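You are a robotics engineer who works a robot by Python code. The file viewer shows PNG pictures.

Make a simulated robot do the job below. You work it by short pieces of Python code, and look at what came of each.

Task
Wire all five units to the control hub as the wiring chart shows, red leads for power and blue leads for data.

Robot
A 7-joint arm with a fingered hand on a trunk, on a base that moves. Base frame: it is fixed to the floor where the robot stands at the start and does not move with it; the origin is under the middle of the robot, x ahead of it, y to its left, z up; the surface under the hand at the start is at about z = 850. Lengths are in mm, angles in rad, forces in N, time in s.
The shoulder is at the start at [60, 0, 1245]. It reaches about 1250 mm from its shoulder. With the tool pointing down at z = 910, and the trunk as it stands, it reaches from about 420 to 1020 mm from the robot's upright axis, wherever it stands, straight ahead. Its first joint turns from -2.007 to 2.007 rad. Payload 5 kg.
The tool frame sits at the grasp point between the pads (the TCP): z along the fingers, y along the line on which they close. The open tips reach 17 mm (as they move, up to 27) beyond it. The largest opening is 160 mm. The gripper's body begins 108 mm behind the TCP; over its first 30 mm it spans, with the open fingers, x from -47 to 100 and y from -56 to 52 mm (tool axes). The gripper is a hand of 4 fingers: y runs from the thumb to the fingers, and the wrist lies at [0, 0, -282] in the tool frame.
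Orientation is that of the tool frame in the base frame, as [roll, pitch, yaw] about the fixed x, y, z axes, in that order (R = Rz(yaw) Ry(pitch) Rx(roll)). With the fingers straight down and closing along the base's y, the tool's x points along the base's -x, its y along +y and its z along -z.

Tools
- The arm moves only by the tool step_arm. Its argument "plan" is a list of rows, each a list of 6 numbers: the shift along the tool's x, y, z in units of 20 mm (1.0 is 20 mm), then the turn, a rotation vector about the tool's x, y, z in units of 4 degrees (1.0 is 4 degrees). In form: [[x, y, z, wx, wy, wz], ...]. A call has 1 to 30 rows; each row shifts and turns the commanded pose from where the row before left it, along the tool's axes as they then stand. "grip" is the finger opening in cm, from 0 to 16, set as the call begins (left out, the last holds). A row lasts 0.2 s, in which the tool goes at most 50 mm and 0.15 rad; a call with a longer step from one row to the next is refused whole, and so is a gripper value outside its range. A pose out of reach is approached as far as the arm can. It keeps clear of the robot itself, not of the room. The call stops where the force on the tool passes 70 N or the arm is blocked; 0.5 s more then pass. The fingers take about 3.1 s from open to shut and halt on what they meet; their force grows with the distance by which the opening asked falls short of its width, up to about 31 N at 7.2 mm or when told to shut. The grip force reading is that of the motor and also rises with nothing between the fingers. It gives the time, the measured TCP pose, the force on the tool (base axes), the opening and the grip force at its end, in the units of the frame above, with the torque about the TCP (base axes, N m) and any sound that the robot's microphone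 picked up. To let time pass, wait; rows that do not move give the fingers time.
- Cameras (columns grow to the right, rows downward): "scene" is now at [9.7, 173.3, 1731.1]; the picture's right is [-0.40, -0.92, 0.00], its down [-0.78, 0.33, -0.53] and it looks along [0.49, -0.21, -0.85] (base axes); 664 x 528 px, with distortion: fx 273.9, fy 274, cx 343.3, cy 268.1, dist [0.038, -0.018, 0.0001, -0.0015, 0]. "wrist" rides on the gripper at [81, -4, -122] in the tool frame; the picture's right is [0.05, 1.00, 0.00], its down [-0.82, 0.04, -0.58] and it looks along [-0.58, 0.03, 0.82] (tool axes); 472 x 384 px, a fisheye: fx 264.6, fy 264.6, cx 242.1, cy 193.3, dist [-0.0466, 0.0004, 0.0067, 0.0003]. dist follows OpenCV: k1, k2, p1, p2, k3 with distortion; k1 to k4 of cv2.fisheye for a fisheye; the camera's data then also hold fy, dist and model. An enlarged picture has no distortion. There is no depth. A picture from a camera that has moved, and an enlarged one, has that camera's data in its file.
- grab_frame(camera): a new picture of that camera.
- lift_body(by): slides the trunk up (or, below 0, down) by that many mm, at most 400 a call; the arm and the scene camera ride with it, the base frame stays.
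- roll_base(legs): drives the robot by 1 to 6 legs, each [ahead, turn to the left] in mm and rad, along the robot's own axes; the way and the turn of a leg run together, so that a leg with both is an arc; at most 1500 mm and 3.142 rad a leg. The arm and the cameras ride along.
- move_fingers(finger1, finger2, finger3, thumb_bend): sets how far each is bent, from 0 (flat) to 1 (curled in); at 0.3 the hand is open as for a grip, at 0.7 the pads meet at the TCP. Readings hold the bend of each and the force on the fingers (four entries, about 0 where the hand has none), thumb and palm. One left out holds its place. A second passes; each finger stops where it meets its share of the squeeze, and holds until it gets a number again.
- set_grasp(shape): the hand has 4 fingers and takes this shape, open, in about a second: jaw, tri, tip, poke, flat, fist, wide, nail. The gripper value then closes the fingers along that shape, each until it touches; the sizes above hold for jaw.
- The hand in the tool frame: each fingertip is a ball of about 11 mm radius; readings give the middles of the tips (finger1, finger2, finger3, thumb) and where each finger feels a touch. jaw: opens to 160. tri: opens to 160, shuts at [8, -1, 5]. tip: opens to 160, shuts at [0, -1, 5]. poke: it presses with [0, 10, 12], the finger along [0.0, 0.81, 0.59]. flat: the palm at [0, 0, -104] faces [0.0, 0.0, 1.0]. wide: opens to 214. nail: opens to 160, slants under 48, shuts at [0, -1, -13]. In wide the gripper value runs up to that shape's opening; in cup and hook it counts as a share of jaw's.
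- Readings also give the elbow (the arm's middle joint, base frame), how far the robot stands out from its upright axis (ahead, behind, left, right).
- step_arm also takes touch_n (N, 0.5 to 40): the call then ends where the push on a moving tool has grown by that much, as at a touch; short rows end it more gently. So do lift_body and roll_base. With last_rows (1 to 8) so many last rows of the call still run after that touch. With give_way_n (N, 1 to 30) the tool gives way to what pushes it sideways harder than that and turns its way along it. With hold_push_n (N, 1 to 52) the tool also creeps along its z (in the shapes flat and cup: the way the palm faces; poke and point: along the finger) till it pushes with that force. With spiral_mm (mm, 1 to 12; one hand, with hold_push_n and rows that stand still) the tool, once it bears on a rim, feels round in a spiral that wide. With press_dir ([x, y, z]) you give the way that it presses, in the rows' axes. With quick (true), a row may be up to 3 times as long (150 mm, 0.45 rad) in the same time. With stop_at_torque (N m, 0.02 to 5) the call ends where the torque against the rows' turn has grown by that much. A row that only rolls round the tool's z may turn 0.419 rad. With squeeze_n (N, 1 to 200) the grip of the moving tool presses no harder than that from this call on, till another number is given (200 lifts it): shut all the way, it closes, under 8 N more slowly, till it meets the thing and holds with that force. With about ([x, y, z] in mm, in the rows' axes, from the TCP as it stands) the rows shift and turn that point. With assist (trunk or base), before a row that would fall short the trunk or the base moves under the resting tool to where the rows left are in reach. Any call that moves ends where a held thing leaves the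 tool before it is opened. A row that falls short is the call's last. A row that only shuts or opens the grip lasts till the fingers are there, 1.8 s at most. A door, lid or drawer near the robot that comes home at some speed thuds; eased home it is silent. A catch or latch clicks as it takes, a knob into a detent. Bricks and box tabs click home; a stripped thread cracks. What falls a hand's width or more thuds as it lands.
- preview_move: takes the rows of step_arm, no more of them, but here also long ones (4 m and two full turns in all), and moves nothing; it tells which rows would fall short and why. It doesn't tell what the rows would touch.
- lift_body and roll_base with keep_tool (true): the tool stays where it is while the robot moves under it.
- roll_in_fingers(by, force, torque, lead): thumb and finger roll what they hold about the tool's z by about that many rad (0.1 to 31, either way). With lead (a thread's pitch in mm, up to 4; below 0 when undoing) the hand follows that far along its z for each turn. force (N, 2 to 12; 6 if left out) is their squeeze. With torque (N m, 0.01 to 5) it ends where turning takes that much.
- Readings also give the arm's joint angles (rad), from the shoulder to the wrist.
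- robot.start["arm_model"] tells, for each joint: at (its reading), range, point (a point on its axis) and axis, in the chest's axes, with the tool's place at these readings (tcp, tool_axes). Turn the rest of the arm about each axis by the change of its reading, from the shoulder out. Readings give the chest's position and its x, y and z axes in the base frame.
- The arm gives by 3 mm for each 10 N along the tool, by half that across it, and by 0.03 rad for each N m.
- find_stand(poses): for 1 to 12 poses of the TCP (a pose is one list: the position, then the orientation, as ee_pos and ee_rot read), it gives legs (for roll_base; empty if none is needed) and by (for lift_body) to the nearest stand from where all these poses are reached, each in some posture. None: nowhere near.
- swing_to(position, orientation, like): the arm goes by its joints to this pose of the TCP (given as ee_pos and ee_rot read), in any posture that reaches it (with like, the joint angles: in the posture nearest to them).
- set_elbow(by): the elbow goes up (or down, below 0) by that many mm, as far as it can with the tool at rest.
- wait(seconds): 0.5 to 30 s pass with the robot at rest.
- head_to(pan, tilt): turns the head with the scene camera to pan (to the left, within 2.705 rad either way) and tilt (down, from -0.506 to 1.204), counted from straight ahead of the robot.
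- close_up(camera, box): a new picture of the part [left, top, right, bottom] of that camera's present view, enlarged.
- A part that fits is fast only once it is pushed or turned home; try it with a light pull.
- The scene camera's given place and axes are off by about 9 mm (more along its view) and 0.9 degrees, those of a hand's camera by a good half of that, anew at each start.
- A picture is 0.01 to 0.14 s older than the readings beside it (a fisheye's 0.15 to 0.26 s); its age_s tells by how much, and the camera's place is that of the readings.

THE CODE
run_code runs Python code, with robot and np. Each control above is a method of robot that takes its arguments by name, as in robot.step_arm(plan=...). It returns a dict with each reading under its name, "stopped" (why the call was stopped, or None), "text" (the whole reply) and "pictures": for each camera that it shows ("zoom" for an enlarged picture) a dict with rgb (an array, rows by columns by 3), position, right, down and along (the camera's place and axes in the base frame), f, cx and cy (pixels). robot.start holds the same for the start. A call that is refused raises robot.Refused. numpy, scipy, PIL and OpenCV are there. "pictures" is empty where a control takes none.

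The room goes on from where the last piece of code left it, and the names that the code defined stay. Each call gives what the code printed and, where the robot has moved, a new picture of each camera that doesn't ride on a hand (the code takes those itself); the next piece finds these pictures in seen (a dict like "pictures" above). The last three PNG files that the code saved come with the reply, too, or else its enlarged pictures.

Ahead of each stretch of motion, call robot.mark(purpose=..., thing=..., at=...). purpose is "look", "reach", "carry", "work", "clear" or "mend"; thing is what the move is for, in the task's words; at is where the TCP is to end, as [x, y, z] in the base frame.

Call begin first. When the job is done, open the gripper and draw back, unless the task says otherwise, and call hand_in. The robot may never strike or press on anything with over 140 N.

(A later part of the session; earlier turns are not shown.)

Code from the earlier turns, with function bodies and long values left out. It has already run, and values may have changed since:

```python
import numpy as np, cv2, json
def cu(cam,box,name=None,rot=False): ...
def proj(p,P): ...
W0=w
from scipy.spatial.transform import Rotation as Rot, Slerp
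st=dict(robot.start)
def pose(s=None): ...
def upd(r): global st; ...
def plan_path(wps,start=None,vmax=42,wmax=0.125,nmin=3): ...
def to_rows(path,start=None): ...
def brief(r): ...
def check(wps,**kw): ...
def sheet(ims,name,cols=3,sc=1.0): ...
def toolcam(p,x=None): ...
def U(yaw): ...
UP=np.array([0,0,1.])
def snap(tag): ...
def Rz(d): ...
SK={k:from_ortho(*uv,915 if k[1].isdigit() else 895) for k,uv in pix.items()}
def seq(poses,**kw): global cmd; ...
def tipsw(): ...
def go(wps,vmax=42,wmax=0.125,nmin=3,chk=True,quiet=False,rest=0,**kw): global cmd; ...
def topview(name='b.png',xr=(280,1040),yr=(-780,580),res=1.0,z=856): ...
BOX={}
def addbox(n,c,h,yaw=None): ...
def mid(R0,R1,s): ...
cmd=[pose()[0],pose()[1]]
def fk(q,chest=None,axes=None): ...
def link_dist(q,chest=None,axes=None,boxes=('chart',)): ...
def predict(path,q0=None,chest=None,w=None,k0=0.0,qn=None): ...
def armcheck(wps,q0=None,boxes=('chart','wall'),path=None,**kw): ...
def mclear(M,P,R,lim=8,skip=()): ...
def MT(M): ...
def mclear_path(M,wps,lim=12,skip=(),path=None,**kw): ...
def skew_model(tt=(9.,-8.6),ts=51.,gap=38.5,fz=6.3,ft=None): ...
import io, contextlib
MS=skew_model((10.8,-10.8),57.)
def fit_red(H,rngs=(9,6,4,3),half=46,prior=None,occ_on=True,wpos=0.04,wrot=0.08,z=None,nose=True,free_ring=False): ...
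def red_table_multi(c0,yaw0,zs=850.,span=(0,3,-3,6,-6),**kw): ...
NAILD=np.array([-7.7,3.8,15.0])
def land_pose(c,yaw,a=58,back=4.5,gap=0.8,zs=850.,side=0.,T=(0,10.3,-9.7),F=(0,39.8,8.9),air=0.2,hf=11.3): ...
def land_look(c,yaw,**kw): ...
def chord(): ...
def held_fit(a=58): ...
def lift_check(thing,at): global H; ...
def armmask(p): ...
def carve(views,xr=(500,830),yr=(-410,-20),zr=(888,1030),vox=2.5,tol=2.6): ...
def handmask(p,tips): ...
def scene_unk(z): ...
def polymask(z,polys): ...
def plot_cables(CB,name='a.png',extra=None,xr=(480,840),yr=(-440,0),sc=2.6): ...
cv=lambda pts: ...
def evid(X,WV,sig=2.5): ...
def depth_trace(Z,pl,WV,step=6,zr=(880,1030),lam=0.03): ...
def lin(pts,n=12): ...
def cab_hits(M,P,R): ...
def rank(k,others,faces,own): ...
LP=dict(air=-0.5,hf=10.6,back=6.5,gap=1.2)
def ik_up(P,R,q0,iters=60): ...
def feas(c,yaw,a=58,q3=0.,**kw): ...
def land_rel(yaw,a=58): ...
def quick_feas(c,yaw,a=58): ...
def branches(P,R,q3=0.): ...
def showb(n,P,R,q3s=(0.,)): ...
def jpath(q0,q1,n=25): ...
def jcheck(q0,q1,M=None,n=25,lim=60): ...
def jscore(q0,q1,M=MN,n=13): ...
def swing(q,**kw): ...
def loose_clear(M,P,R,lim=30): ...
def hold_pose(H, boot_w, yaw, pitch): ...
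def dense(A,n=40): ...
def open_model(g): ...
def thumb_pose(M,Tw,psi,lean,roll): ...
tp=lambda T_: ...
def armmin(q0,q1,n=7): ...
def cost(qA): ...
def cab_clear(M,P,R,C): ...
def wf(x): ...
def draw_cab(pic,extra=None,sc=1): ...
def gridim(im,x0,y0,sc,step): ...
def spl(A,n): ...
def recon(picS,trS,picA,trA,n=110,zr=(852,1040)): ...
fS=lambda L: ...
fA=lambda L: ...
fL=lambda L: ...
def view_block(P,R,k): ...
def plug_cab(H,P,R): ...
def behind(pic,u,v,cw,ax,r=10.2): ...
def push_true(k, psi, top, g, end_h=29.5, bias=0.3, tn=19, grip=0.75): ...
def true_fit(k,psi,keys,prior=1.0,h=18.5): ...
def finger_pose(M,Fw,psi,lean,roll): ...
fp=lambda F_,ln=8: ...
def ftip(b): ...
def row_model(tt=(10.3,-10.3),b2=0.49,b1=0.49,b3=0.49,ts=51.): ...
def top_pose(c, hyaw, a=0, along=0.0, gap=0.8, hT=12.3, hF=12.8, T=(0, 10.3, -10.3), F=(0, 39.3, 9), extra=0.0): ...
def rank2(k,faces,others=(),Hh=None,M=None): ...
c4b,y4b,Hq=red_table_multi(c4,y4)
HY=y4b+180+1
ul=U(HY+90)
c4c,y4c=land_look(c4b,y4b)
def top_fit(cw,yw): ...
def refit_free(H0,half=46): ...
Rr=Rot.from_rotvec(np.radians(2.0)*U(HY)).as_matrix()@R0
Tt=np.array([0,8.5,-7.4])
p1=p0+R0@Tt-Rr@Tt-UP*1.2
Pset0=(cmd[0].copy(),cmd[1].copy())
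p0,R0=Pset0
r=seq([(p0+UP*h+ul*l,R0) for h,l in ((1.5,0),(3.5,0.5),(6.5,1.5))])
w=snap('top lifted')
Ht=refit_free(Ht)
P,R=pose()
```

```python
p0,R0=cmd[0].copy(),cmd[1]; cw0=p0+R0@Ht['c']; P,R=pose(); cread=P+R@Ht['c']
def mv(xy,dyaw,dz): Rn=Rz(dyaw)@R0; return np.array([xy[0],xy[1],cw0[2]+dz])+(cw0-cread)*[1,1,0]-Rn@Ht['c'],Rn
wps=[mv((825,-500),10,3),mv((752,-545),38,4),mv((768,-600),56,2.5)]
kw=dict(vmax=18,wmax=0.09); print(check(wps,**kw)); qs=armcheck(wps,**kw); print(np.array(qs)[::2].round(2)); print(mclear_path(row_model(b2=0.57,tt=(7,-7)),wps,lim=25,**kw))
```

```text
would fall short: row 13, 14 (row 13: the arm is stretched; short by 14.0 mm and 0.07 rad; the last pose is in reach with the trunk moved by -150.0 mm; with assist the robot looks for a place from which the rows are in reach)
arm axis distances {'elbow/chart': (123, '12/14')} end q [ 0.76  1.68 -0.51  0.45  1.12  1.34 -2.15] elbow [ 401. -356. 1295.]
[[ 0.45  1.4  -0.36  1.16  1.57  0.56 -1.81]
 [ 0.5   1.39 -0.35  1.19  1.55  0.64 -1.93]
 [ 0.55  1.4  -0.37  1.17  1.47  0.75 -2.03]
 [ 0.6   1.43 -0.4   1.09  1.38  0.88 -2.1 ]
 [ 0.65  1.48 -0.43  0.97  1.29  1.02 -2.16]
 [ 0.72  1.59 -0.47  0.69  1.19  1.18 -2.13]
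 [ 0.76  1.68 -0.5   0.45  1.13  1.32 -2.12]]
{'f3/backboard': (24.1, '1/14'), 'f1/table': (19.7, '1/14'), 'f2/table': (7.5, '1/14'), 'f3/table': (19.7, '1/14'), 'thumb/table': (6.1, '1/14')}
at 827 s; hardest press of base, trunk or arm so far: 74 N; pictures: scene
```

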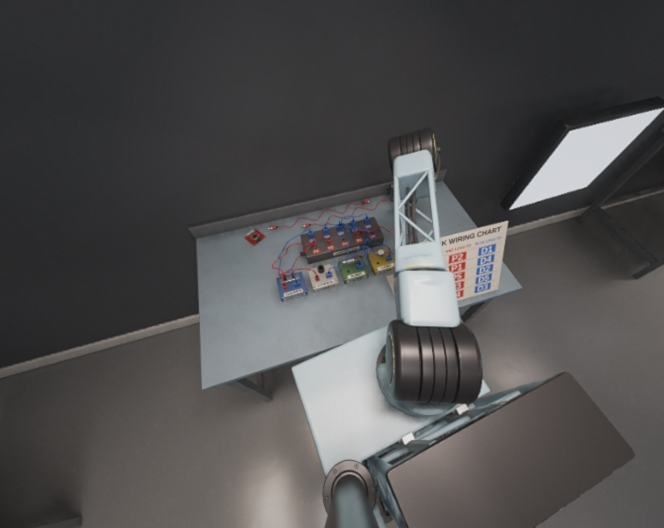

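```python
for c_ in ((745,-575),(730,-595),(715,-610),(700,-600)):
    for dy_ in (48,56):
        wps=[mv((820,-500),10,3),mv((c_[0]-18,c_[1]+52),dy_*0.68,4),mv(c_,dy_,2.5)]; qs=predict(plan_path(wps,**kw)); print(c_,dy_,qs[-1].round(2),min(link_dist(qs[-1]).values()),end=' | ')
    print(); print('     ',[(yw,feas(c_,yw)[0],feas(c_,yw)[1][3] if feas(c_,yw)[1]!='out of reach' else None) for yw in (-72,-62,-52,-42)])
```

```text
(745, -575) 48 [ 0.75  1.62 -0.48  0.63  1.16  1.23 -2.15] 164 | (745, -575) 56 [ 0.82  1.76 -0.51  0.28  1.09  1.38 -2.08] 108 | 
      [(-72, (44.1, 'wrist/hub'), 0.76), (-62, (21.0, 'wrist/plugD5'), 1.0), (-52, (16.0, 'wrist/plugD5'), 1.18), (-42, (26.6, 'wrist/hub'), 1.31)]
(730, -595) 48 [ 0.78  1.64 -0.49  0.56  1.15  1.26 -2.13] 149 | (730, -595) 56 [ 0.86  1.79 -0.52  0.21  1.09  1.41 -2.07] 99 | 
      [(-72, (44.2, 'wrist/hub'), 0.8), (-62, (30.1, 'wrist/hub'), 1.03), (-52, (31.2, 'wrist/hub'), 1.2), (-42, (36.4, 'wrist/hub'), 1.33)]
(715, -610) 48 [ 0.81  1.66 -0.5   0.53  1.15  1.28 -2.14] 138 | (715, -610) 56 [ 0.82  1.68 -0.51  0.46  1.1   1.36 -2.2 ] 138 | 
      [(-72, (47.3, 'wrist/hub'), 0.84), (-62, (38.5, 'wrist/hub'), 1.06), (-52, (40.0, 'wrist/hub'), 1.22), (-42, (46.4, 'wrist/hub'), 1.34)]
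(700, -600) 48 [ 0.79  1.6  -0.48  0.69  1.16  1.24 -2.22] 143 | (700, -600) 56 [ 0.83  1.69 -0.5   0.45  1.1   1.36 -2.2 ] 131 | 
      [(-72, (38.5, 'wrist/hub'), 0.93), (-62, (34.0, 'wrist/hub'), 1.13), (-52, (35.3, 'wrist/hub'), 1.28), (-42, (41.2, 'wrist/hub'), 1.4)]
at 827 s; hardest press of base, trunk or arm so far: 74 N; pictures: none, as the robot has not moved
```

```python
wps=[mv((815,-498),8,3),mv((700,-535),32,4),mv((708,-592),46,2.5)]
print(check(wps,**kw)); qs=armcheck(wps,**kw)
r=go(wps,rest=1,**kw)
w=snap('top carried'); Ht=refit_free(Ht); P,R=pose(); print('plug',(P+R@Ht['c']),'tips z',(tipsw()[:,2]-850).round(1)); sheet([w,Ht['im']],'a.png',2)
```

```text
every row is in reach
arm axis distances {'wdrum/chart': (121, '11/16')} end q [ 0.77  1.57 -0.48  0.75  1.18  1.2  -2.22] elbow [ 406. -361. 1349.]
t 830.9 stop None pos [691.6, -604.1, 859.4] F [1.1, -0.6, 0.0] T [-0.04, 0.02, -0.03] q [0.777, 1.58, -0.459, 0.724, 1.155, 1.204, -2.204]
   bend [0.48, 0.57, 0.48, 0.81] ff [0.0, 3.3, 0.1, 0.0, 3.5, 0.0] tips [0.3, 34.6, 9.4] [0.5, 7.1, -7.1] err [ 0.62 -0.49 -1.31] [-0.    0.08  0.09]
   >> touch: [-, [0.1, 26.1, 8.7], -, [-1.0, 11.8, 3.1]]
   >> joints allow a turn about the tool's z of: [5.236, -0.873]
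   >> hardest press of base, trunk or arm so far: 74 N
   >> stops so far: 1
inl 49 c [-2.7 18.2  9. ] axis [-1.    0.01  0.02] plug beyond pinch line 8.1 back 3.2 forces [0.0, 3.3, 0.1, 0.0, 3.5, 0.0]
plug [ 708.   -591.94  861.55] tips z [33.7 20.  32.7 19.2]
at 831 s; hardest press of base, trunk or arm so far: 74 N; pictures: scene, a.png
```

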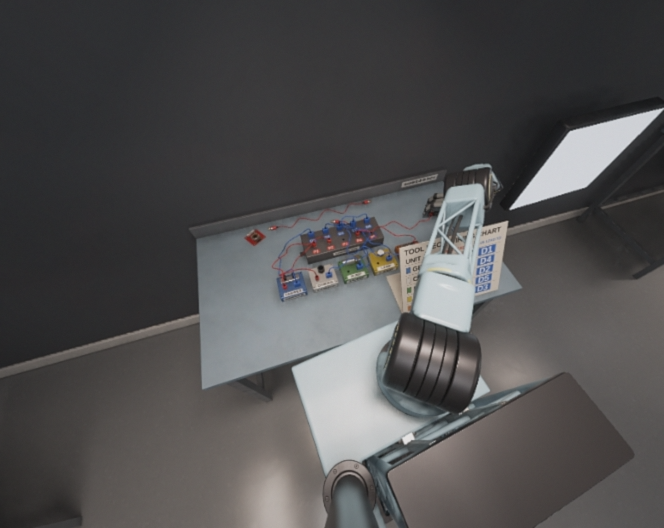

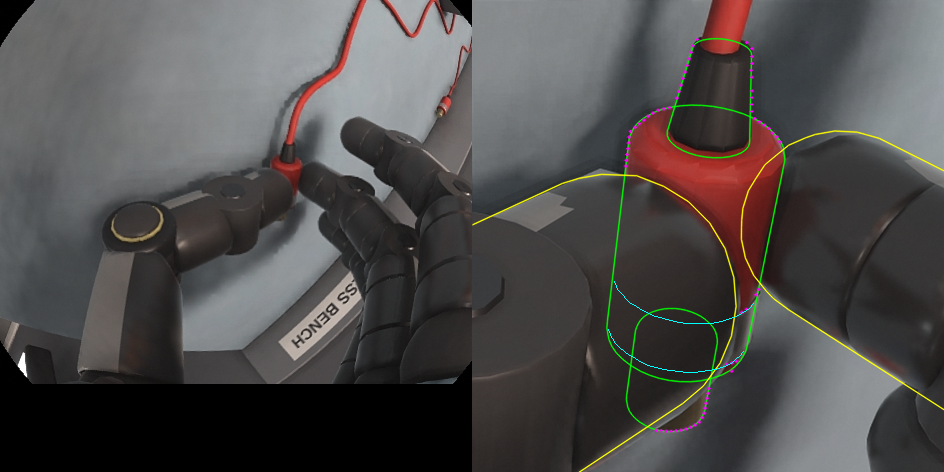

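```python
p0,R0=cmd[0].copy(),cmd[1]
r=seq([(p0-UP*1.8,R0),(p0-UP*3.3,R0)])
robot.mark(purpose='clear',thing='red lead for the lamp, right plug laid in the open',at=[float(v) for v in p0+UP*45])
r=upd(robot.move_fingers(finger1=0,finger3=0,finger2=0.485))
r=seq([(p0+UP*h+U(224)*l,R0) for h,l in ((0,1),(8,3),(22,4),(38,4),(48,4))])
w=snap('laid'); c4d,y4d,Hq=red_table_multi(np.array([705,-594,858.4]),-52,span=(0,-4,4,-8,-12)); sheet([w,Hq['im']],'a.png',2)
T_=topview('b.png',xr=(520,1000),yr=(-700,60),res=0.7)
```

```text
t 831.7 stop None pos [690.9, -604.8, 856.5] F [0.2, -0.4, -0.4] T [-0.02, 0.0, -0.03] q [0.778, 1.587, -0.457, 0.714, 1.155, 1.204, -2.201]
   bend [0.48, 0.57, 0.48, 0.81] ff [0.0, 3.3, 0.0, 0.0, 3.4, 0.1] tips [0.3, 34.6, 9.4] [0.5, 7.1, -7.1] err [-0.08 -1.19 -0.91] [0.   0.16 0.03]
   >> touch: [-, [0.7, 25.6, 8.0], -, [-0.9, 11.9, 3.3]]
   >> joints allow a turn about the tool's z of: [5.236, -0.873]
   >> hardest press of base, trunk or arm so far: 74 N
   >> stops so far: 1
t 834.5 stop None pos [688.0, -607.0, 908.8] F [-0.3, -0.5, -0.8] T [-0.06, -0.02, 0.03] q [0.757, 1.501, -0.48, 0.812, 1.166, 1.225, -2.225]
   bend [0.05, 0.48, 0.02, 0.81] ff [0.0, 0.0, 0.1, 0.0, 0.1, 0.0] tips [-0.3, 53.8, 6.7] [-0.1, 7.3, -7.0] err [-0.1  -0.61  0.09] [0.   0.16 0.03]
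   >> joints allow a turn about the tool's z of: [5.236, -0.873]
   >> hardest press of base, trunk or arm so far: 74 N
   >> stops so far: 1
[(14, [712.2, -590.6, 858.6], np.float64(-65.9)), (-62, [695.3, -603.4, 858.4], np.float64(-33.4)), (-65, [716.8, -591.0, 852.4], np.float64(-61.8)), (-99, [710.1, -589.1, 857.7], np.float64(-52.8))]
at 834 s; hardest press of base, trunk or arm so far: 74 N; pictures: scene, a.png, b.png
```

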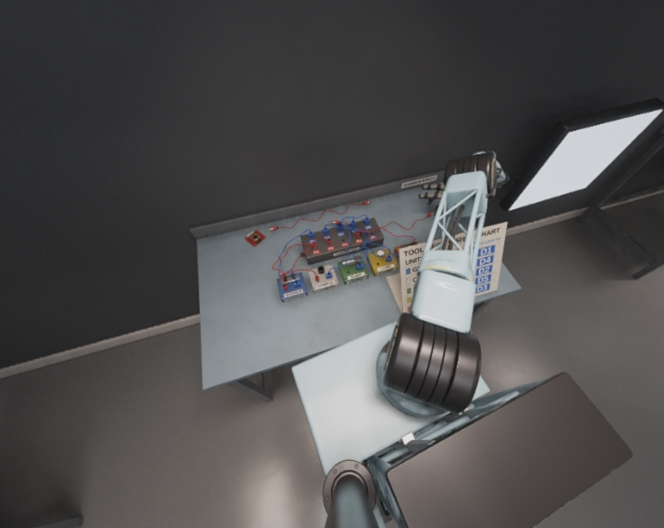

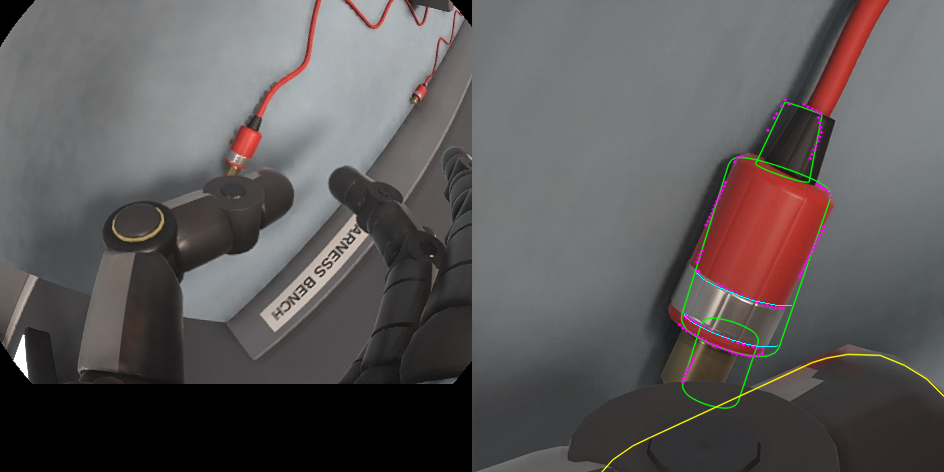

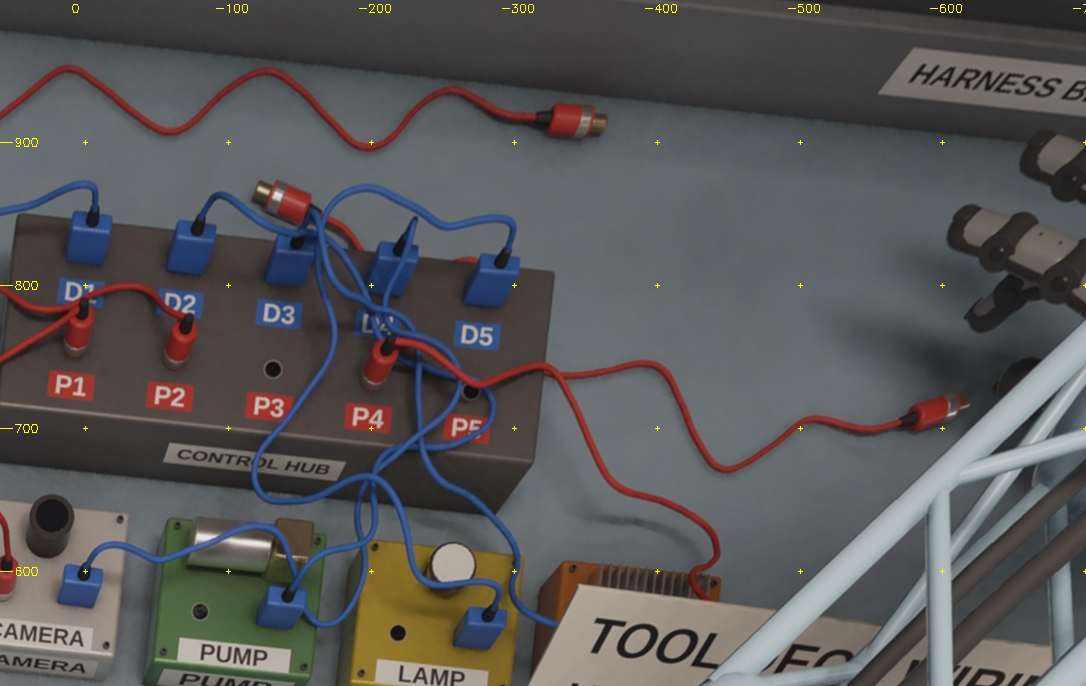

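```python
c4d,y4d,Hq=red_table_multi(np.array([714,-593,858.4]),-71,span=(0,-2,2)); sheet([Hq['im']],'a.png',1)
addbox('looseR4l',[860,-142,858.5],[8.5,24,8.5]); BOX.pop('looseR4r',None)
LP4=dict(LP,side=4,back=5.8); Pl,Rl=land_pose(c4d,y4d,**LP4); print(feas(c4d,y4d+4)); Ph=Pl+UP*32+10*U(y4d+90)
P0,R0=cmd[0].copy(),cmd[1]; print(np.degrees(Rot.from_matrix(R0.T@Rl).magnitude()),st['joint angles'])
qh=branches(Ph,Rl,0.)[1]; print(qh.round(2)); path=jcheck(np.array(st['joint angles']),qh,M=MS,lim=40); print(np.array([p for p,_ in path[::3]]).round())
```

```text
[(178, [710.3, -590.9, 859.7], np.float64(-72.8)), (178, [710.3, -590.9, 859.7], np.float64(-72.8)), (177, [710.3, -590.9, 859.7], np.float64(-72.8)), (177, [710.3, -590.9, 859.7], np.float64(-72.8))]
((31.3, 'wrist/hub'), [0.44, 1.58, 0.0, 0.96, -1.5, 1.02, -2.54], [1.64, -1.02, 0.6], 154, 'wdrum/wall')
163.3033702761942 [0.757, 1.501, -0.48, 0.812, 1.166, 1.225, -2.225]
[ 0.44  1.53  0.    1.    1.66 -1.02  0.58]
dev 113 zmin 858 {} {'f2/table': (19.2, '12/25'), 'thumb/table': (2.8, '15/25'), 'f1/backboard': (16.9, '9/25'), 'f3/backboard': (17.8, '9/25'), 'f1/wall': (5.4, '10/25'), 'f3/wall': (27.4, '9/25'), 'f2/backboard': (38.0, '12/25'), 'palm/table': (37.1, '21/25'), 'f3/table': (38.6, '25/25')}
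[[ 689. -606.  908.]
 [ 748. -626.  883.]
 [ 795. -644.  869.]
 [ 825. -659.  861.]
 [ 838. -668.  858.]
 [ 834. -666.  859.]
 [ 815. -653.  864.]
 [ 784. -625.  873.]
 [ 746. -583.  887.]]
at 834 s; hardest press of base, trunk or arm so far: 74 N; pictures: a.png
```

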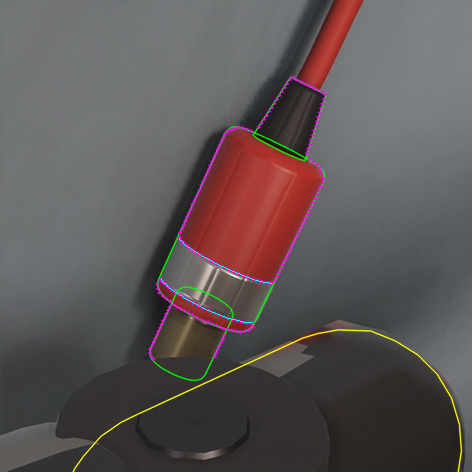

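```python
def arch(q0,q1,bump,end,n=24):
    ss=np.linspace(0,1,n+1)[1:]; ss=ss-np.sin(2*np.pi*ss)/(2*np.pi)*0.45; out=[]; Pa,Ra=fk(q0)[2:4]; Pb,Rb=fk(q1)[2:4]
    for s in ss:
        p,R_=fk(q0+(q1-q0)*s+np.array(bump)*np.sin(np.pi*s))[2:4]
        dR=Rot.from_rotvec((1-s)*Rot.from_matrix(cmd[1]@Ra.T).as_rotvec()+s*Rot.from_matrix(end[1]@Rb.T).as_rotvec()).as_matrix()
        out.append((p+(1-s)*(cmd[0]-Pa)+s*(end[0]-Pb),dR@R_))
    return out
def path_ok(pth,M,lim=40):
    qs=armcheck(None,path=pth); dq=np.abs(np.diff(np.array(qs),axis=0)).max(); rows=np.array(to_rows(pth))
    print('  max dq %.2f'%dq,'max step %.0f mm %.2f rad'%(np.linalg.norm(rows[:,:3],axis=1).max()*20,np.radians(np.linalg.norm(rows[:,3:],axis=1).max()*4)),mclear_path(M,None,path=pth,lim=lim)); return qs
q0_=np.array(st['joint angles'])
for b2,b4 in ((-0.3,0.4),(-0.35,0.55)):
    pth=arch(q0_,qh,[0,b2,0,b4,0,0,0],(Ph,Rl),n=30); qs=path_ok(pth,MS); print(np.array([p for p,_ in pth[2::4]]).round().tolist()); print(np.array(qs)[2::4].round(2))
print(robot.preview_move(plan=to_rows(pth))['text'].split('\n')[0])
```

```text
arm axis distances {} end q [ 0.17  1.61 -0.55  0.99  2.3  -0.74  0.43] elbow [ 547. -105. 1339.]
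  max dq 0.15 max step 9 mm 0.17 rad {'f2/table': (33.5, '30/30'), 'thumb/table': (32.6, '30/30'), 'f3/table': (38.5, '30/30')}
[[706.0, -619.0, 919.0], [728.0, -637.0, 937.0], [745.0, -650.0, 956.0], [754.0, -653.0, 962.0], [763.0, -645.0, 947.0], [765.0, -626.0, 921.0], [756.0, -601.0, 899.0]]
[[ 0.72  1.45 -0.49  0.9   1.23  1.11 -2.07]
 [ 0.66  1.38 -0.5   1.04  1.35  0.91 -1.79]
 [ 0.56  1.3  -0.52  1.21  1.51  0.63 -1.38]
 [ 0.43  1.28 -0.53  1.31  1.67  0.28 -0.85]
 [ 0.36  1.33 -0.46  1.27  1.85 -0.12 -0.39]
 [ 0.25  1.45 -0.51  1.16  2.08 -0.4  -0.01]
 [ 0.19  1.55 -0.54  1.06  2.23 -0.62  0.27]]
arm axis distances {} end q [ 0.19  1.6  -0.51  0.99  2.25 -0.76  0.45] elbow [ 546. -112. 1344.]
  max dq 0.16 max step 8 mm 0.17 rad {'thumb/table': (32.6, '30/30'), 'f2/table': (33.5, '30/30'), 'f3/table': (38.5, '30/30')}
[[697.0, -617.0, 917.0], [703.0, -627.0, 931.0], [698.0, -625.0, 943.0], [694.0, -619.0, 943.0], [714.0, -621.0, 931.0], [739.0, -614.0, 914.0], [748.0, -598.0, 897.0]]
[[ 0.72  1.44 -0.49  0.93  1.23  1.11 -2.07]
 [ 0.65  1.36 -0.51  1.11  1.35  0.92 -1.79]
 [ 0.54  1.27 -0.53  1.33  1.51  0.65 -1.38]
 [ 0.4   1.24 -0.55  1.46  1.67  0.31 -0.86]
 [ 0.35  1.28 -0.44  1.4   1.79 -0.12 -0.36]
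 [ 0.26  1.42 -0.47  1.23  2.02 -0.41  0.01]
 [ 0.21  1.53 -0.5   1.08  2.17 -0.63  0.29]]
every row is in reach
at 834 s; hardest press of base, trunk or arm so far: 74 N; pictures: scene
```

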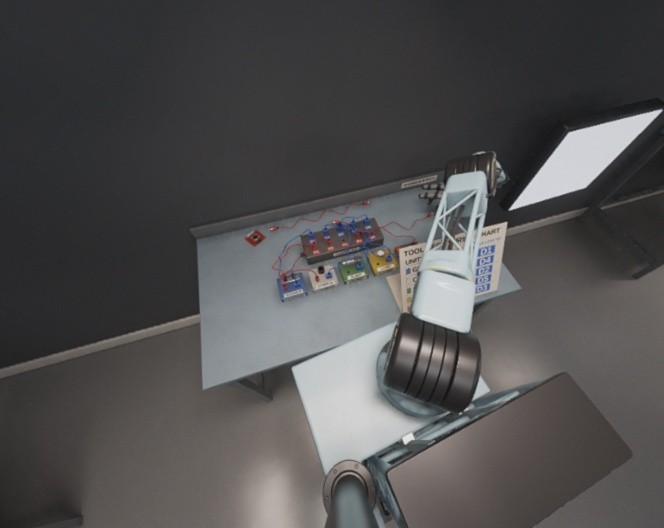

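```python
def arch(q0,q1,bump,end,n=24,ease=0.2):
    ss=np.linspace(0,1,n+1)[1:]; ss=ss-np.sin(2*np.pi*ss)/(2*np.pi)*ease; out=[]; Pa,Ra=fk(q0)[2:4]; Pb,Rb=fk(q1)[2:4]
    for s in ss:
        p,R_=fk(q0+(q1-q0)*s+np.array(bump)*np.sin(np.pi*s))[2:4]
        dR=Rot.from_rotvec((1-s)*Rot.from_matrix(cmd[1]@Ra.T).as_rotvec()+s*Rot.from_matrix(end[1]@Rb.T).as_rotvec()).as_matrix()
        out.append((p+(1-s)*(cmd[0]-Pa)+s*(end[0]-Pb),dR@R_))
    return out
pth=arch(q0_,qh,[0,-0.33,0,0.46,0,0,0],(Ph,Rl),n=30); qs=path_ok(pth,MS)
t_=robot.preview_move(plan=to_rows(pth))['text'].split('\n')[0]; assert t_.startswith('every') and np.linalg.norm(np.array(to_rows(pth))[:,3:],axis=1).max()*np.radians(4)<0.15
robot.mark(purpose='reach',thing='red lead for the lamp, right plug',at=[float(v) for v in Pl])
r=seq(pth)
w=snap('hover R4r2'); c4e,y4e,Hq=red_table_multi(c4d,y4d); sheet([w,Hq['im']],'a.png',2)
```

```text
arm axis distances {} end q [ 0.18  1.6  -0.52  0.99  2.26 -0.76  0.44] elbow [ 546. -110. 1342.]
  max dq 0.13 max step 11 mm 0.14 rad {'thumb/table': (32.6, '30/30'), 'f2/table': (33.5, '30/30'), 'f3/table': (38.5, '30/30')}
t 841.0 stop None pos [746.3, -584.7, 886.9] F [-0.5, -0.1, -0.6] T [0.0, 0.03, 0.0] q [0.269, 1.559, -0.337, 1.0, 2.016, -0.838, 0.527]
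   bend [0.0, 0.48, 0.0, 0.81] ff [0.0, 0.0, 0.0, 0.1, 0.0, 0.0] tips [-0.3, 53.8, 6.7] [-0.1, 7.3, -7.0] err [-0.22 -1.2  -0.2 ] [ 0.01 -0.13  0.31]
   >> joints allow a turn about the tool's z of: [2.793, -3.491]
   >> hardest press of base, trunk or arm so far: 74 N
   >> stops so far: 1
[(95, [708.9, -592.4, 857.7], np.float64(-72.7)), (95, [708.9, -592.4, 857.7], np.float64(-72.7)), (94, [708.9, -592.5, 857.6], np.float64(-72.7)), (94, [708.9, -592.5, 857.6], np.float64(-72.7))]
at 841 s; hardest press of base, trunk or arm so far: 74 N; pictures: scene, a.png
```

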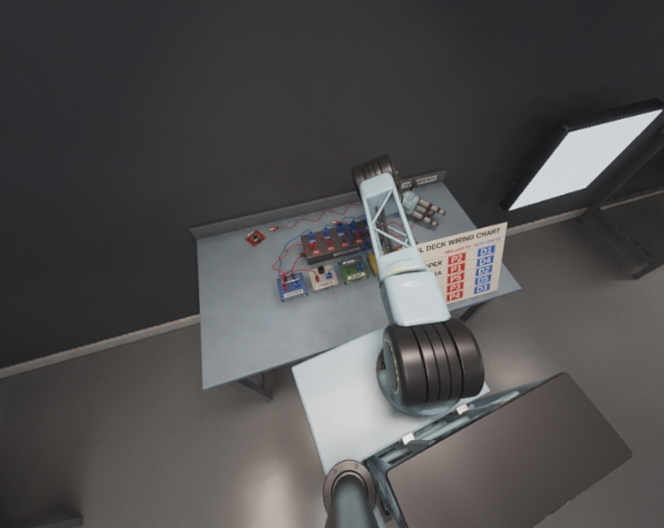

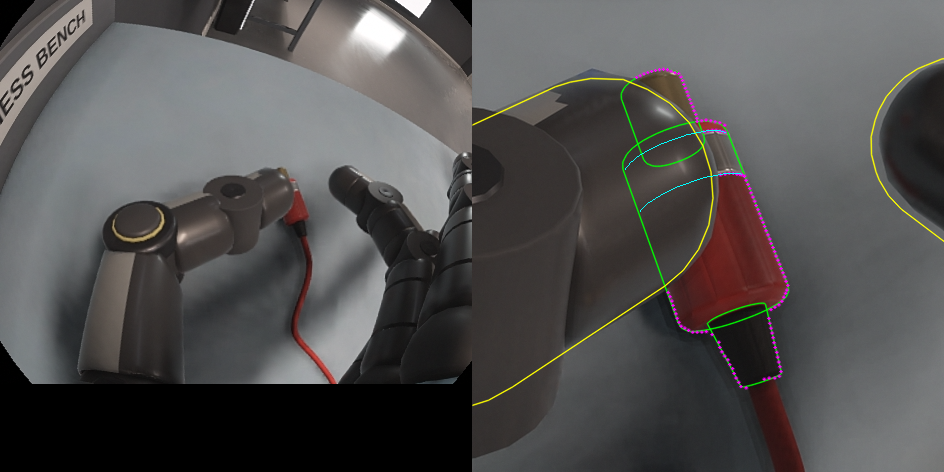

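```python
def land2(c,yaw,vmax=12,h0=1.6,lat0=0.8,**kw):
    T=np.array(st['fingertips'][3])*[0,1,1]; F=np.array([0,T[1]+np.sqrt(34.5**2-(9.2-T[2])**2),9.2]); kw=dict(kw,T=T,F=F)
    P,R=pose(); off=P-cmd[0]; dRo=cmd[1]@R.T; Pg,Rg=land_pose(c,yaw,**kw); Rc=Rot.from_rotvec(0.7*Rot.from_matrix(dRo).as_rotvec()).as_matrix()@Rg
    print('T',T,'F',F.round(1),'clearance',mclear(MT(skew_model(tt=T[1:],ft=(53,6.5))),Pg,Rg,lim=10)); ul=U(yaw+90); hgt=P[2]-Pg[2]
    wps=[(Pg-off+(h0+min(9,hgt*0.45))*UP+3*ul,Rc),(Pg-off+h0*UP+lat0*ul,Rc)]
    r=seq(plan_path(wps,vmax=vmax,nmin=3))
    if r['stopped']: return None
    P,R=pose(); e=(Pg+Rg@T)-(P+R@T); e[:2]*=0.7; e[2]=0.5*(e[2]-h0)
    if st['finger forces'][4]<0.5: r=seq([(cmd[0]+e*0.6,cmd[1]),(cmd[0]+e,cmd[1])])
    P,R=pose(); print('nail over table %.1f'%((P+R@(T+NAILD))[2]-850),'closed finger z %.1f'%((P+R@F)[2]-850),'tips z',(tipsw()[:,2]-850).round(1)); return r
r=land2(c4e,y4e,**dict(LP,side=2,back=6.0,air=-0.2))
c4f,y4f=land_look(c4e,y4e)
```

```text
T [-0.   7.3 -7. ] F [ 0.  37.8  9.2] clearance {'f2/table': 2.9, 'f3/table': 2.7, 'thumb/table': 0.0}
t 842.3 stop None pos [733.7, -586.6, 859.6] F [0.9, 0.3, -0.3] T [0.01, 0.02, -0.01] q [0.286, 1.585, -0.326, 0.991, 2.021, -0.81, 0.599]
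   bend [0.0, 0.48, 0.0, 0.81] ff [0.0, 0.0, 0.0, 0.0, 0.0, 0.0] tips [-0.3, 53.8, 6.7] [-0.1, 7.3, -7.0] err [-0.4  -1.87 -0.48] [ 0.19 -0.21  0.39]
   >> joints allow a turn about the tool's z of: [2.793, -3.665]
   >> hardest press of base, trunk or arm so far: 74 N
   >> stops so far: 1
t 842.7 stop None pos [733.5, -587.1, 859.2] F [-0.2, -0.5, 0.2] T [0.01, 0.02, -0.01] q [0.286, 1.587, -0.326, 0.993, 2.019, -0.81, 0.6]
   bend [0.0, 0.48, 0.0, 0.81] ff [0.0, 0.0, 0.1, 0.0, 0.6, 0.0] tips [-0.3, 53.8, 6.7] [-0.1, 7.3, -7.0] err [-0.2  -2.69  0.59] [ 0.17 -0.15  0.23]
   >> touch: [-, -, -, [-7.0, 11.8, 6.2]]
   >> joints allow a turn about the tool's z of: [2.793, -3.665]
   >> hardest press of base, trunk or arm so far: 74 N
   >> stops so far: 1
nail over table 0.7 closed finger z 11.5 tips z [65.8 15.4 15.1 14. ]
red: c [-1.16 23.11  8.95] tip [11.97 14.53 28.02] axis [ 0.53 -0.35  0.77] med 0.32 [65, 40, 27] [17, 25] ring 
   lying at [ 709.4  -592.85  857.95] yaw -72.5 pitch -0.1
1 along -11.9 lat -27.4 up 7.5
3 along -6.2 lat 20.7 up 6.0
at 843 s; hardest press of base, trunk or arm so far: 74 N; pictures: scene, a.png
```

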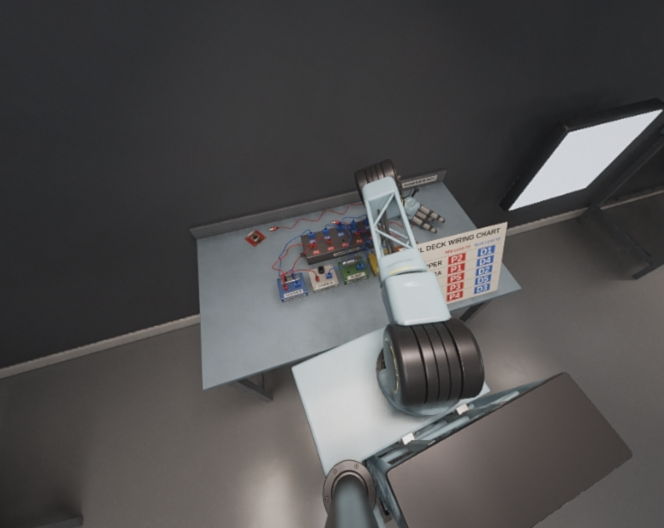

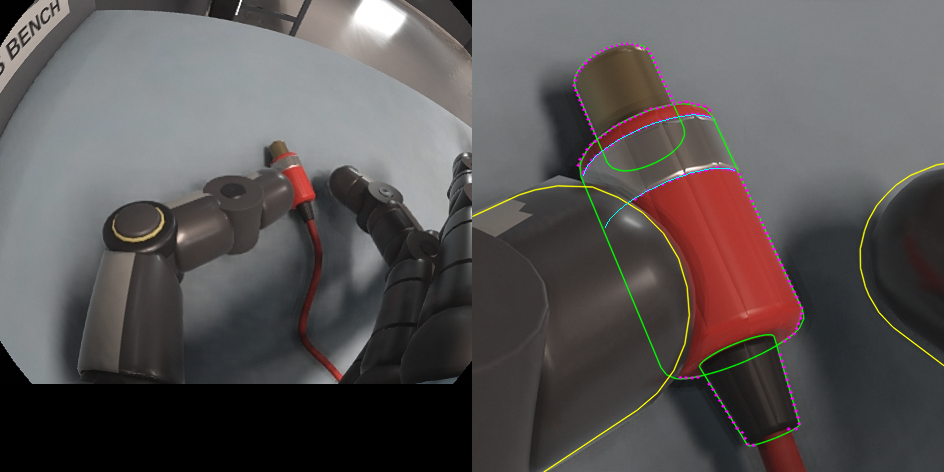

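```python
r=upd(robot.move_fingers(finger2=0.66)); brief(r); print('tips z',(tipsw()[:,2]-850).round(1))
w=snap('closed'); H=held_fit(); chord(); sheet([w,H['im']],'a.png',2)
```

```text
t 843.8 stop None pos [733.2, -585.4, 860.0] F [-0.31, 0.25, 0.83] T [0.01, 0.05, -0.03] q [0.286, 1.585, -0.326, 0.993, 2.019, -0.812, 0.599]
   bend [0.0, 0.56, 0.0, 0.81] ff [0.0, 5.1, 0.0, 0.1, 4.1, 0.1] tips [0.6, 37.8, 9.5] [0.3, 6.3, -6.9] err [-0.5  -0.99  1.39] [ 0.22 -0.11  0.47]
   >> touch: [-, [-1.7, 30.1, 6.2], -, [-2.0, 14.3, 0.2]]
   >> hardest press of base, trunk or arm so far: 74 N
   >> stops so far: 1
tips z [66.7 12.7 16.  14.9]
inl 115 c [ 0.05 20.05  9.16] tip [13.12 10.76 27.95] a 58.1 side 0.0
contact (off-centre deg, axial deg, dist) [(14.8, -5.5, 8.7), (18.1, 6.2, 10.9)] forces 5.1 4.1 span 35.5 opening 108.9
   offset d 4.5 back 6.5
chord 16.9
at 844 s; hardest press of base, trunk or arm so far: 74 N; pictures: scene, a.png
```

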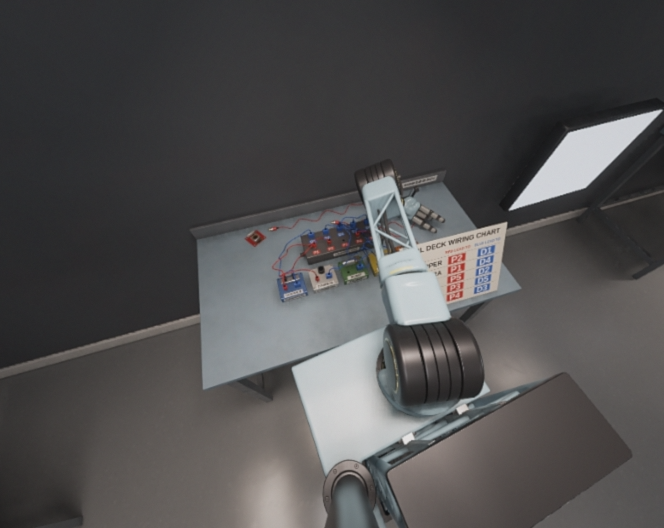

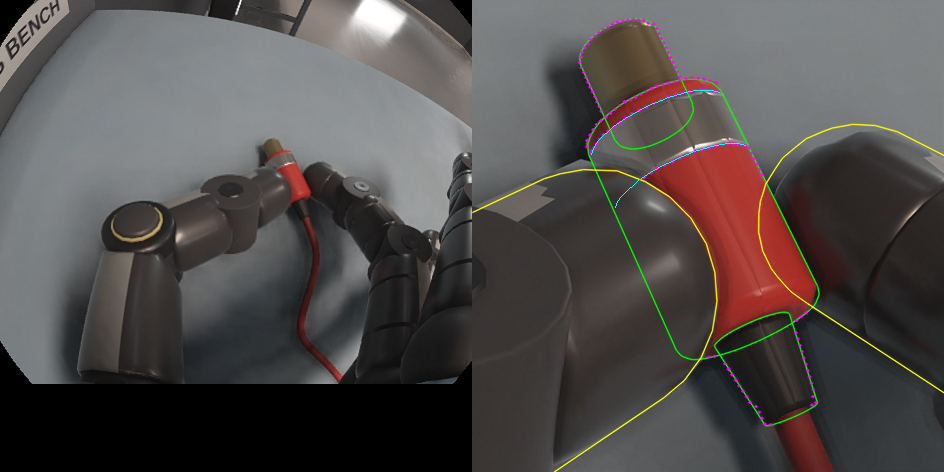

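```python
r=upd(robot.move_fingers(thumb_bend=0.84)); brief(r)
if st['finger forces'][4]>4: lift_check('red lead for the lamp, to the lamp power socket',SK['Lp']+[0,0,20])
```

```text
t 845.1 stop None pos [732.6, -585.9, 861.6] F [-0.55, 0.57, 3.44] T [0.06, 0.18, -0.05] q [0.284, 1.583, -0.326, 0.995, 2.021, -0.815, 0.595]
   bend [0.0, 0.59, 0.0, 0.88] ff [0.0, 2.1, 0.0, 0.0, 10.6, 0.1] tips [0.0, 31.9, 9.3] [-1.2, 17.0, -18.7] err [-1.1  -1.49  2.99] [-0.    0.09  0.31]
   >> touch: [-, [-3.9, 24.2, 5.2], -, [-6.9, 19.6, -6.5]]
   >> hardest press of base, trunk or arm so far: 74 N
   >> stops so far: 1
t 846.2 stop stopped in row 3: the held thing left the tool; the commanded pose is now the measured one pos [732.6, -586.2, 861.7] F [-0.3, -0.4, 0.3] T [-0.01, 0.08, 0.0] q [0.286, 1.58, -0.325, 0.998, 2.018, -0.813, 0.597]
   bend [0.0, 0.64, 0.0, 0.87] ff [0.0, 0.1, 0.0, 0.0, 0.1, 0.0] tips [0.0, 21.2, 6.5] [-0.4, 17.4, -21.9] err [0. 0. 0.] [0.12 0.06 0.29]
   >> joints allow a turn about the tool's z of: [2.793, -3.665]
   >> hardest press of base, trunk or arm so far: 74 N
   >> stops so far: 1
   >> stopped in row 3: the held thing left the tool; the commanded pose is now the measured one
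inl 7 c [-1.32 20.62 10.29] tip [10.37  9.46 28.97] a 61.7 side -4.0
contact (off-centre deg, axial deg, dist) [] forces 0.1 0.1 span 28.7 opening 98.5
   offset d 1.7 back 12.5
Traceback (most recent call last):
  File "code515", line 2, in <module>
    if st['finger forces'][4]>4: lift_check('red lead for the lamp, to the lamp power socket',SK['Lp']+[0,0,20])
                                 ~~~~~~~~~~^^^^^^^^^^^^^^^^^^^^^^^^^^^^^^^^^^^^^^^^^^^^^^^^^^^^^^^^^^^^^^^^^^^^^
  File "code392", line 21, in lift_check
    w=snap('lifted'); H=refit(H); chord(); sheet([w,H['im']],'a.png',2)
                                  ~~~~~^^
  File "code359", line 4, in chord
    tc=st['touch']; d=np.array(tc[1])-np.array(tc[3]); ax=H['R'][:,0]; d=d-ax*(d@ax); print('chord %.1f'%np.linalg.norm(d))
       ~~^^^^^^^^^
KeyError: 'touch'
at 846 s; hardest press of base, trunk or arm so far: 74 N; pictures: scene, 2263_zoom.png
```

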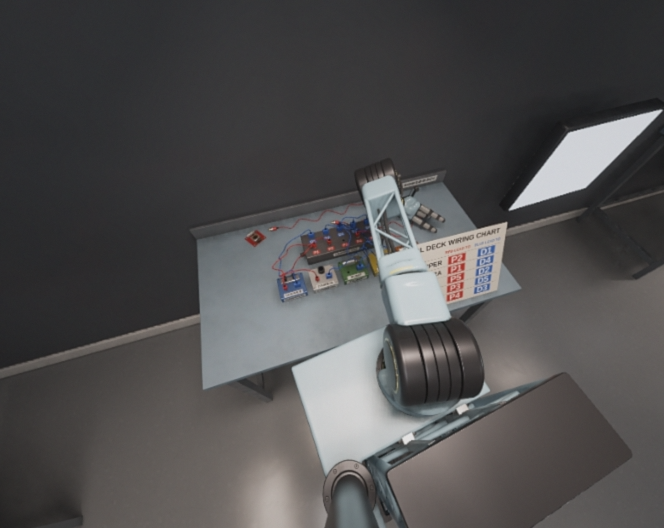

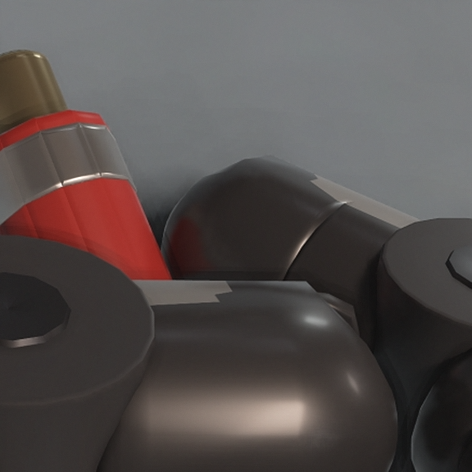

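```python
robot.mark(purpose='mend',thing='red lead for the lamp: right plug rolled out of the pinch, grip it again',at=[float(v) for v in cmd[0]])
p0,R0=cmd[0].copy(),cmd[1]; ul=U(y4f+90)
r=seq([(p0+UP*3,R0),(p0+UP*10+ul*2,R0),(p0+UP*18+ul*7,R0),(p0+UP*22+ul*12,R0)])
r=upd(robot.move_fingers(finger2=0.485,thumb_bend=0.82)); brief(r)
w=snap('re-hover'); c4g,y4g,Hq=red_table_multi(c4f+8*ul,y4f,span=(0,-4,4,8,-8,12)); sheet([w,Hq['im']],'a.png',2)
```

```text
t 847.5 stop None pos [745.3, -582.0, 883.2] F [-0.6, 0.7, -0.6] T [0.02, -0.04, -0.01] q [0.283, 1.548, -0.311, 1.005, 2.021, -0.829, 0.572]
   bend [0.0, 0.64, 0.0, 0.86] ff [0.0, 0.0, 0.1, 0.0, 0.0, 0.0] tips [0.0, 21.2, 6.5] [0.2, 16.2, -21.0] err [ 1.25  0.6  -0.5 ] [0.13 0.03 0.28]
   >> joints allow a turn about the tool's z of: [2.793, -3.491]
   >> hardest press of base, trunk or arm so far: 74 N
   >> stops so far: 1
t 848.7 stop None pos [745.4, -581.9, 883.0] F [0.09, -0.2, -0.23] T [0.03, 0.0, 0.05] q [0.283, 1.548, -0.311, 1.005, 2.021, -0.829, 0.572]
   bend [0.0, 0.48, 0.0, 0.84] ff [0.0, 0.0, 0.0, 0.0, 0.1, 0.1] tips [0.6, 53.6, 6.3] [-0.3, 12.8, -17.3] err [ 1.35  0.7  -0.7 ] [ 0.08 -0.02  0.28]
   >> hardest press of base, trunk or arm so far: 74 N
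   >> stops so far: 1
[(81, [729.1, -590.8, 859.4], np.float64(-72.3)), (80, [729.2, -590.7, 859.6], np.float64(-72.3)), (80, [729.1, -591.0, 859.1], np.float64(-72.3)), (80, [729.0, -591.0, 859.0], np.float64(-72.3))]
at 849 s; hardest press of base, trunk or arm so far: 74 N; pictures: scene, a.png
```

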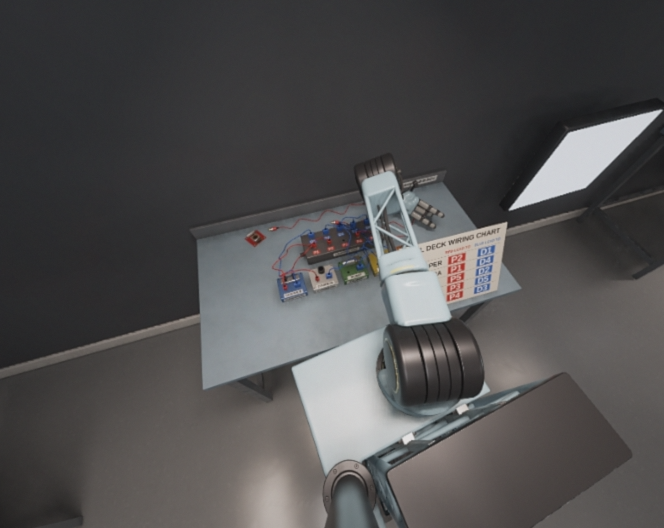

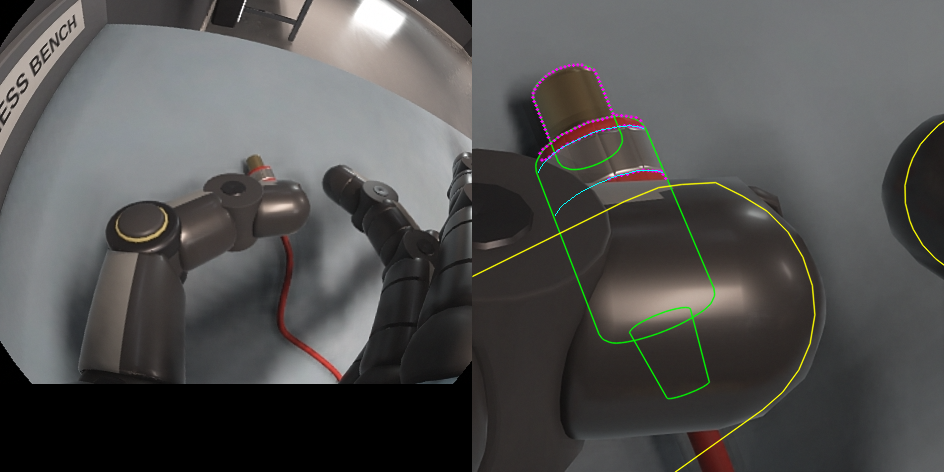

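```python
r=upd(robot.move_fingers(thumb_bend=0.785)); brief(r)
w=snap('re-hover'); c4g,y4g,Hq=red_table_multi(c4g,y4g,span=(0,-2,2)); sheet([w,Hq['im']],'a.png',2)
```

```text
t 849.9 stop None pos [745.3, -581.9, 883.0] F [-0.04, -0.13, 0.0] T [0.02, -0.01, 0.01] q [0.283, 1.548, -0.311, 1.005, 2.021, -0.829, 0.572]
   bend [0.0, 0.48, 0.0, 0.79] ff [0.0, 0.1, 0.0, 0.0, 0.0, 0.1] tips [0.6, 53.6, 6.3] [-0.1, 5.3, -7.7] err [ 1.25  0.7  -0.7 ] [ 0.08 -0.02  0.28]
   >> hardest press of base, trunk or arm so far: 74 N
   >> stops so far: 1
[(64, [728.5, -591.8, 857.7], np.float64(-72.1)), (64, [728.5, -591.7, 857.8], np.float64(-72.1)), (56, [728.0, -592.5, 856.6], np.float64(-71.4)), (45, [726.0, -596.4, 850.1], np.float64(-70.6))]
at 850 s; hardest press of base, trunk or arm so far: 74 N; pictures: scene, a.png
```

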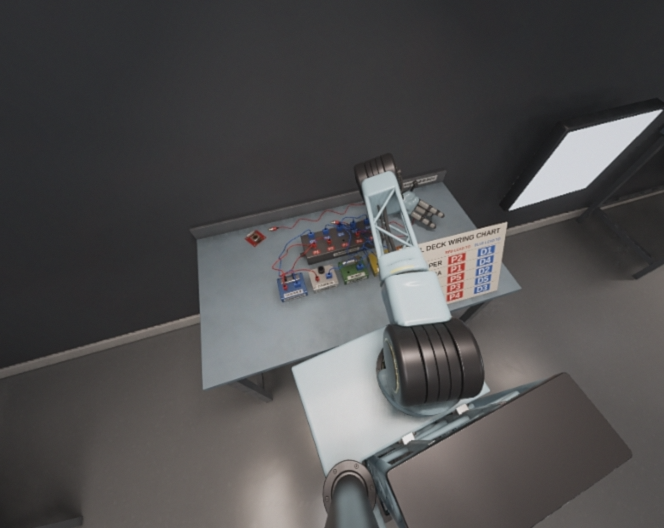

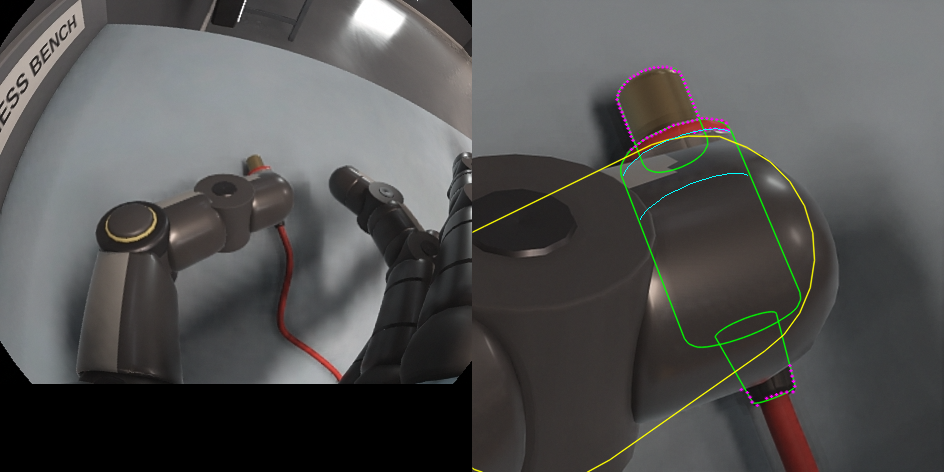

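```python
LP4=dict(LP,side=2,back=6.0); Pl,Rl=land_pose(c4g,y4g,**LP4); Ph=Pl+UP*32+10*U(y4g+90)
r=seq(plan_path([(cmd[0]+UP*14+(Ph-cmd[0])*[.5,.5,0],mid(cmd[1],Rl,0.5)),(Ph+UP*6,Rl)],vmax=7),grip=2.6,squeeze_n=30)
r=upd(robot.move_fingers(finger1=0,finger3=0,thumb_bend=0.82,finger2=0.485)); brief(r)
w=snap('re-hover'); c4g,y4g,Hq=red_table_multi(c4g,y4g,span=(0,-2,2)); sheet([w,Hq['im']],'a.png',2)
```

```text
t 851.6 stop None pos [766.2, -583.7, 891.7] F [-0.2, 0.2, 0.0] T [0.04, -0.01, 0.02] q [0.297, 1.581, -0.284, 0.897, 2.033, -0.909, 0.456]
   bend [0.01, 0.63, 0.0, 0.64] ff [0.1, 0.0, 0.1, 0.0, 0.0, 0.0] tips [0.2, 23.6, 7.1] [0.2, -23.4, 3.9] err [ 1.7   0.98 -1.4 ] [ 0.28 -0.06  0.32]
   >> joints allow a turn about the tool's z of: [2.793, -3.491]
   >> hardest press of base, trunk or arm so far: 74 N
   >> stops so far: 1
t 852.7 stop None pos [766.2, -583.7, 891.5] F [-0.52, 0.1, -0.17] T [0.02, -0.01, 0.02] q [0.297, 1.581, -0.286, 0.899, 2.033, -0.908, 0.457]
   bend [0.0, 0.48, 0.0, 0.81] ff [0.0, 0.0, 0.0, 0.1, 0.0, 0.0] tips [0.2, 54.0, 6.7] [-0.5, 10.2, -10.8] err [ 1.7   0.98 -1.6 ] [ 0.28 -0.06  0.32]
   >> hardest press of base, trunk or arm so far: 74 N
   >> stops so far: 1
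[(52, [729.2, -590.7, 857.9], np.float64(-72.2)), (52, [729.2, -590.7, 857.9], np.float64(-72.2)), (52, [729.2, -590.7, 857.9], np.float64(-72.2)), (52, [729.3, -590.7, 858.1], np.float64(-72.2))]
at 853 s; hardest press of base, trunk or arm so far: 74 N; pictures: scene, a.png
```

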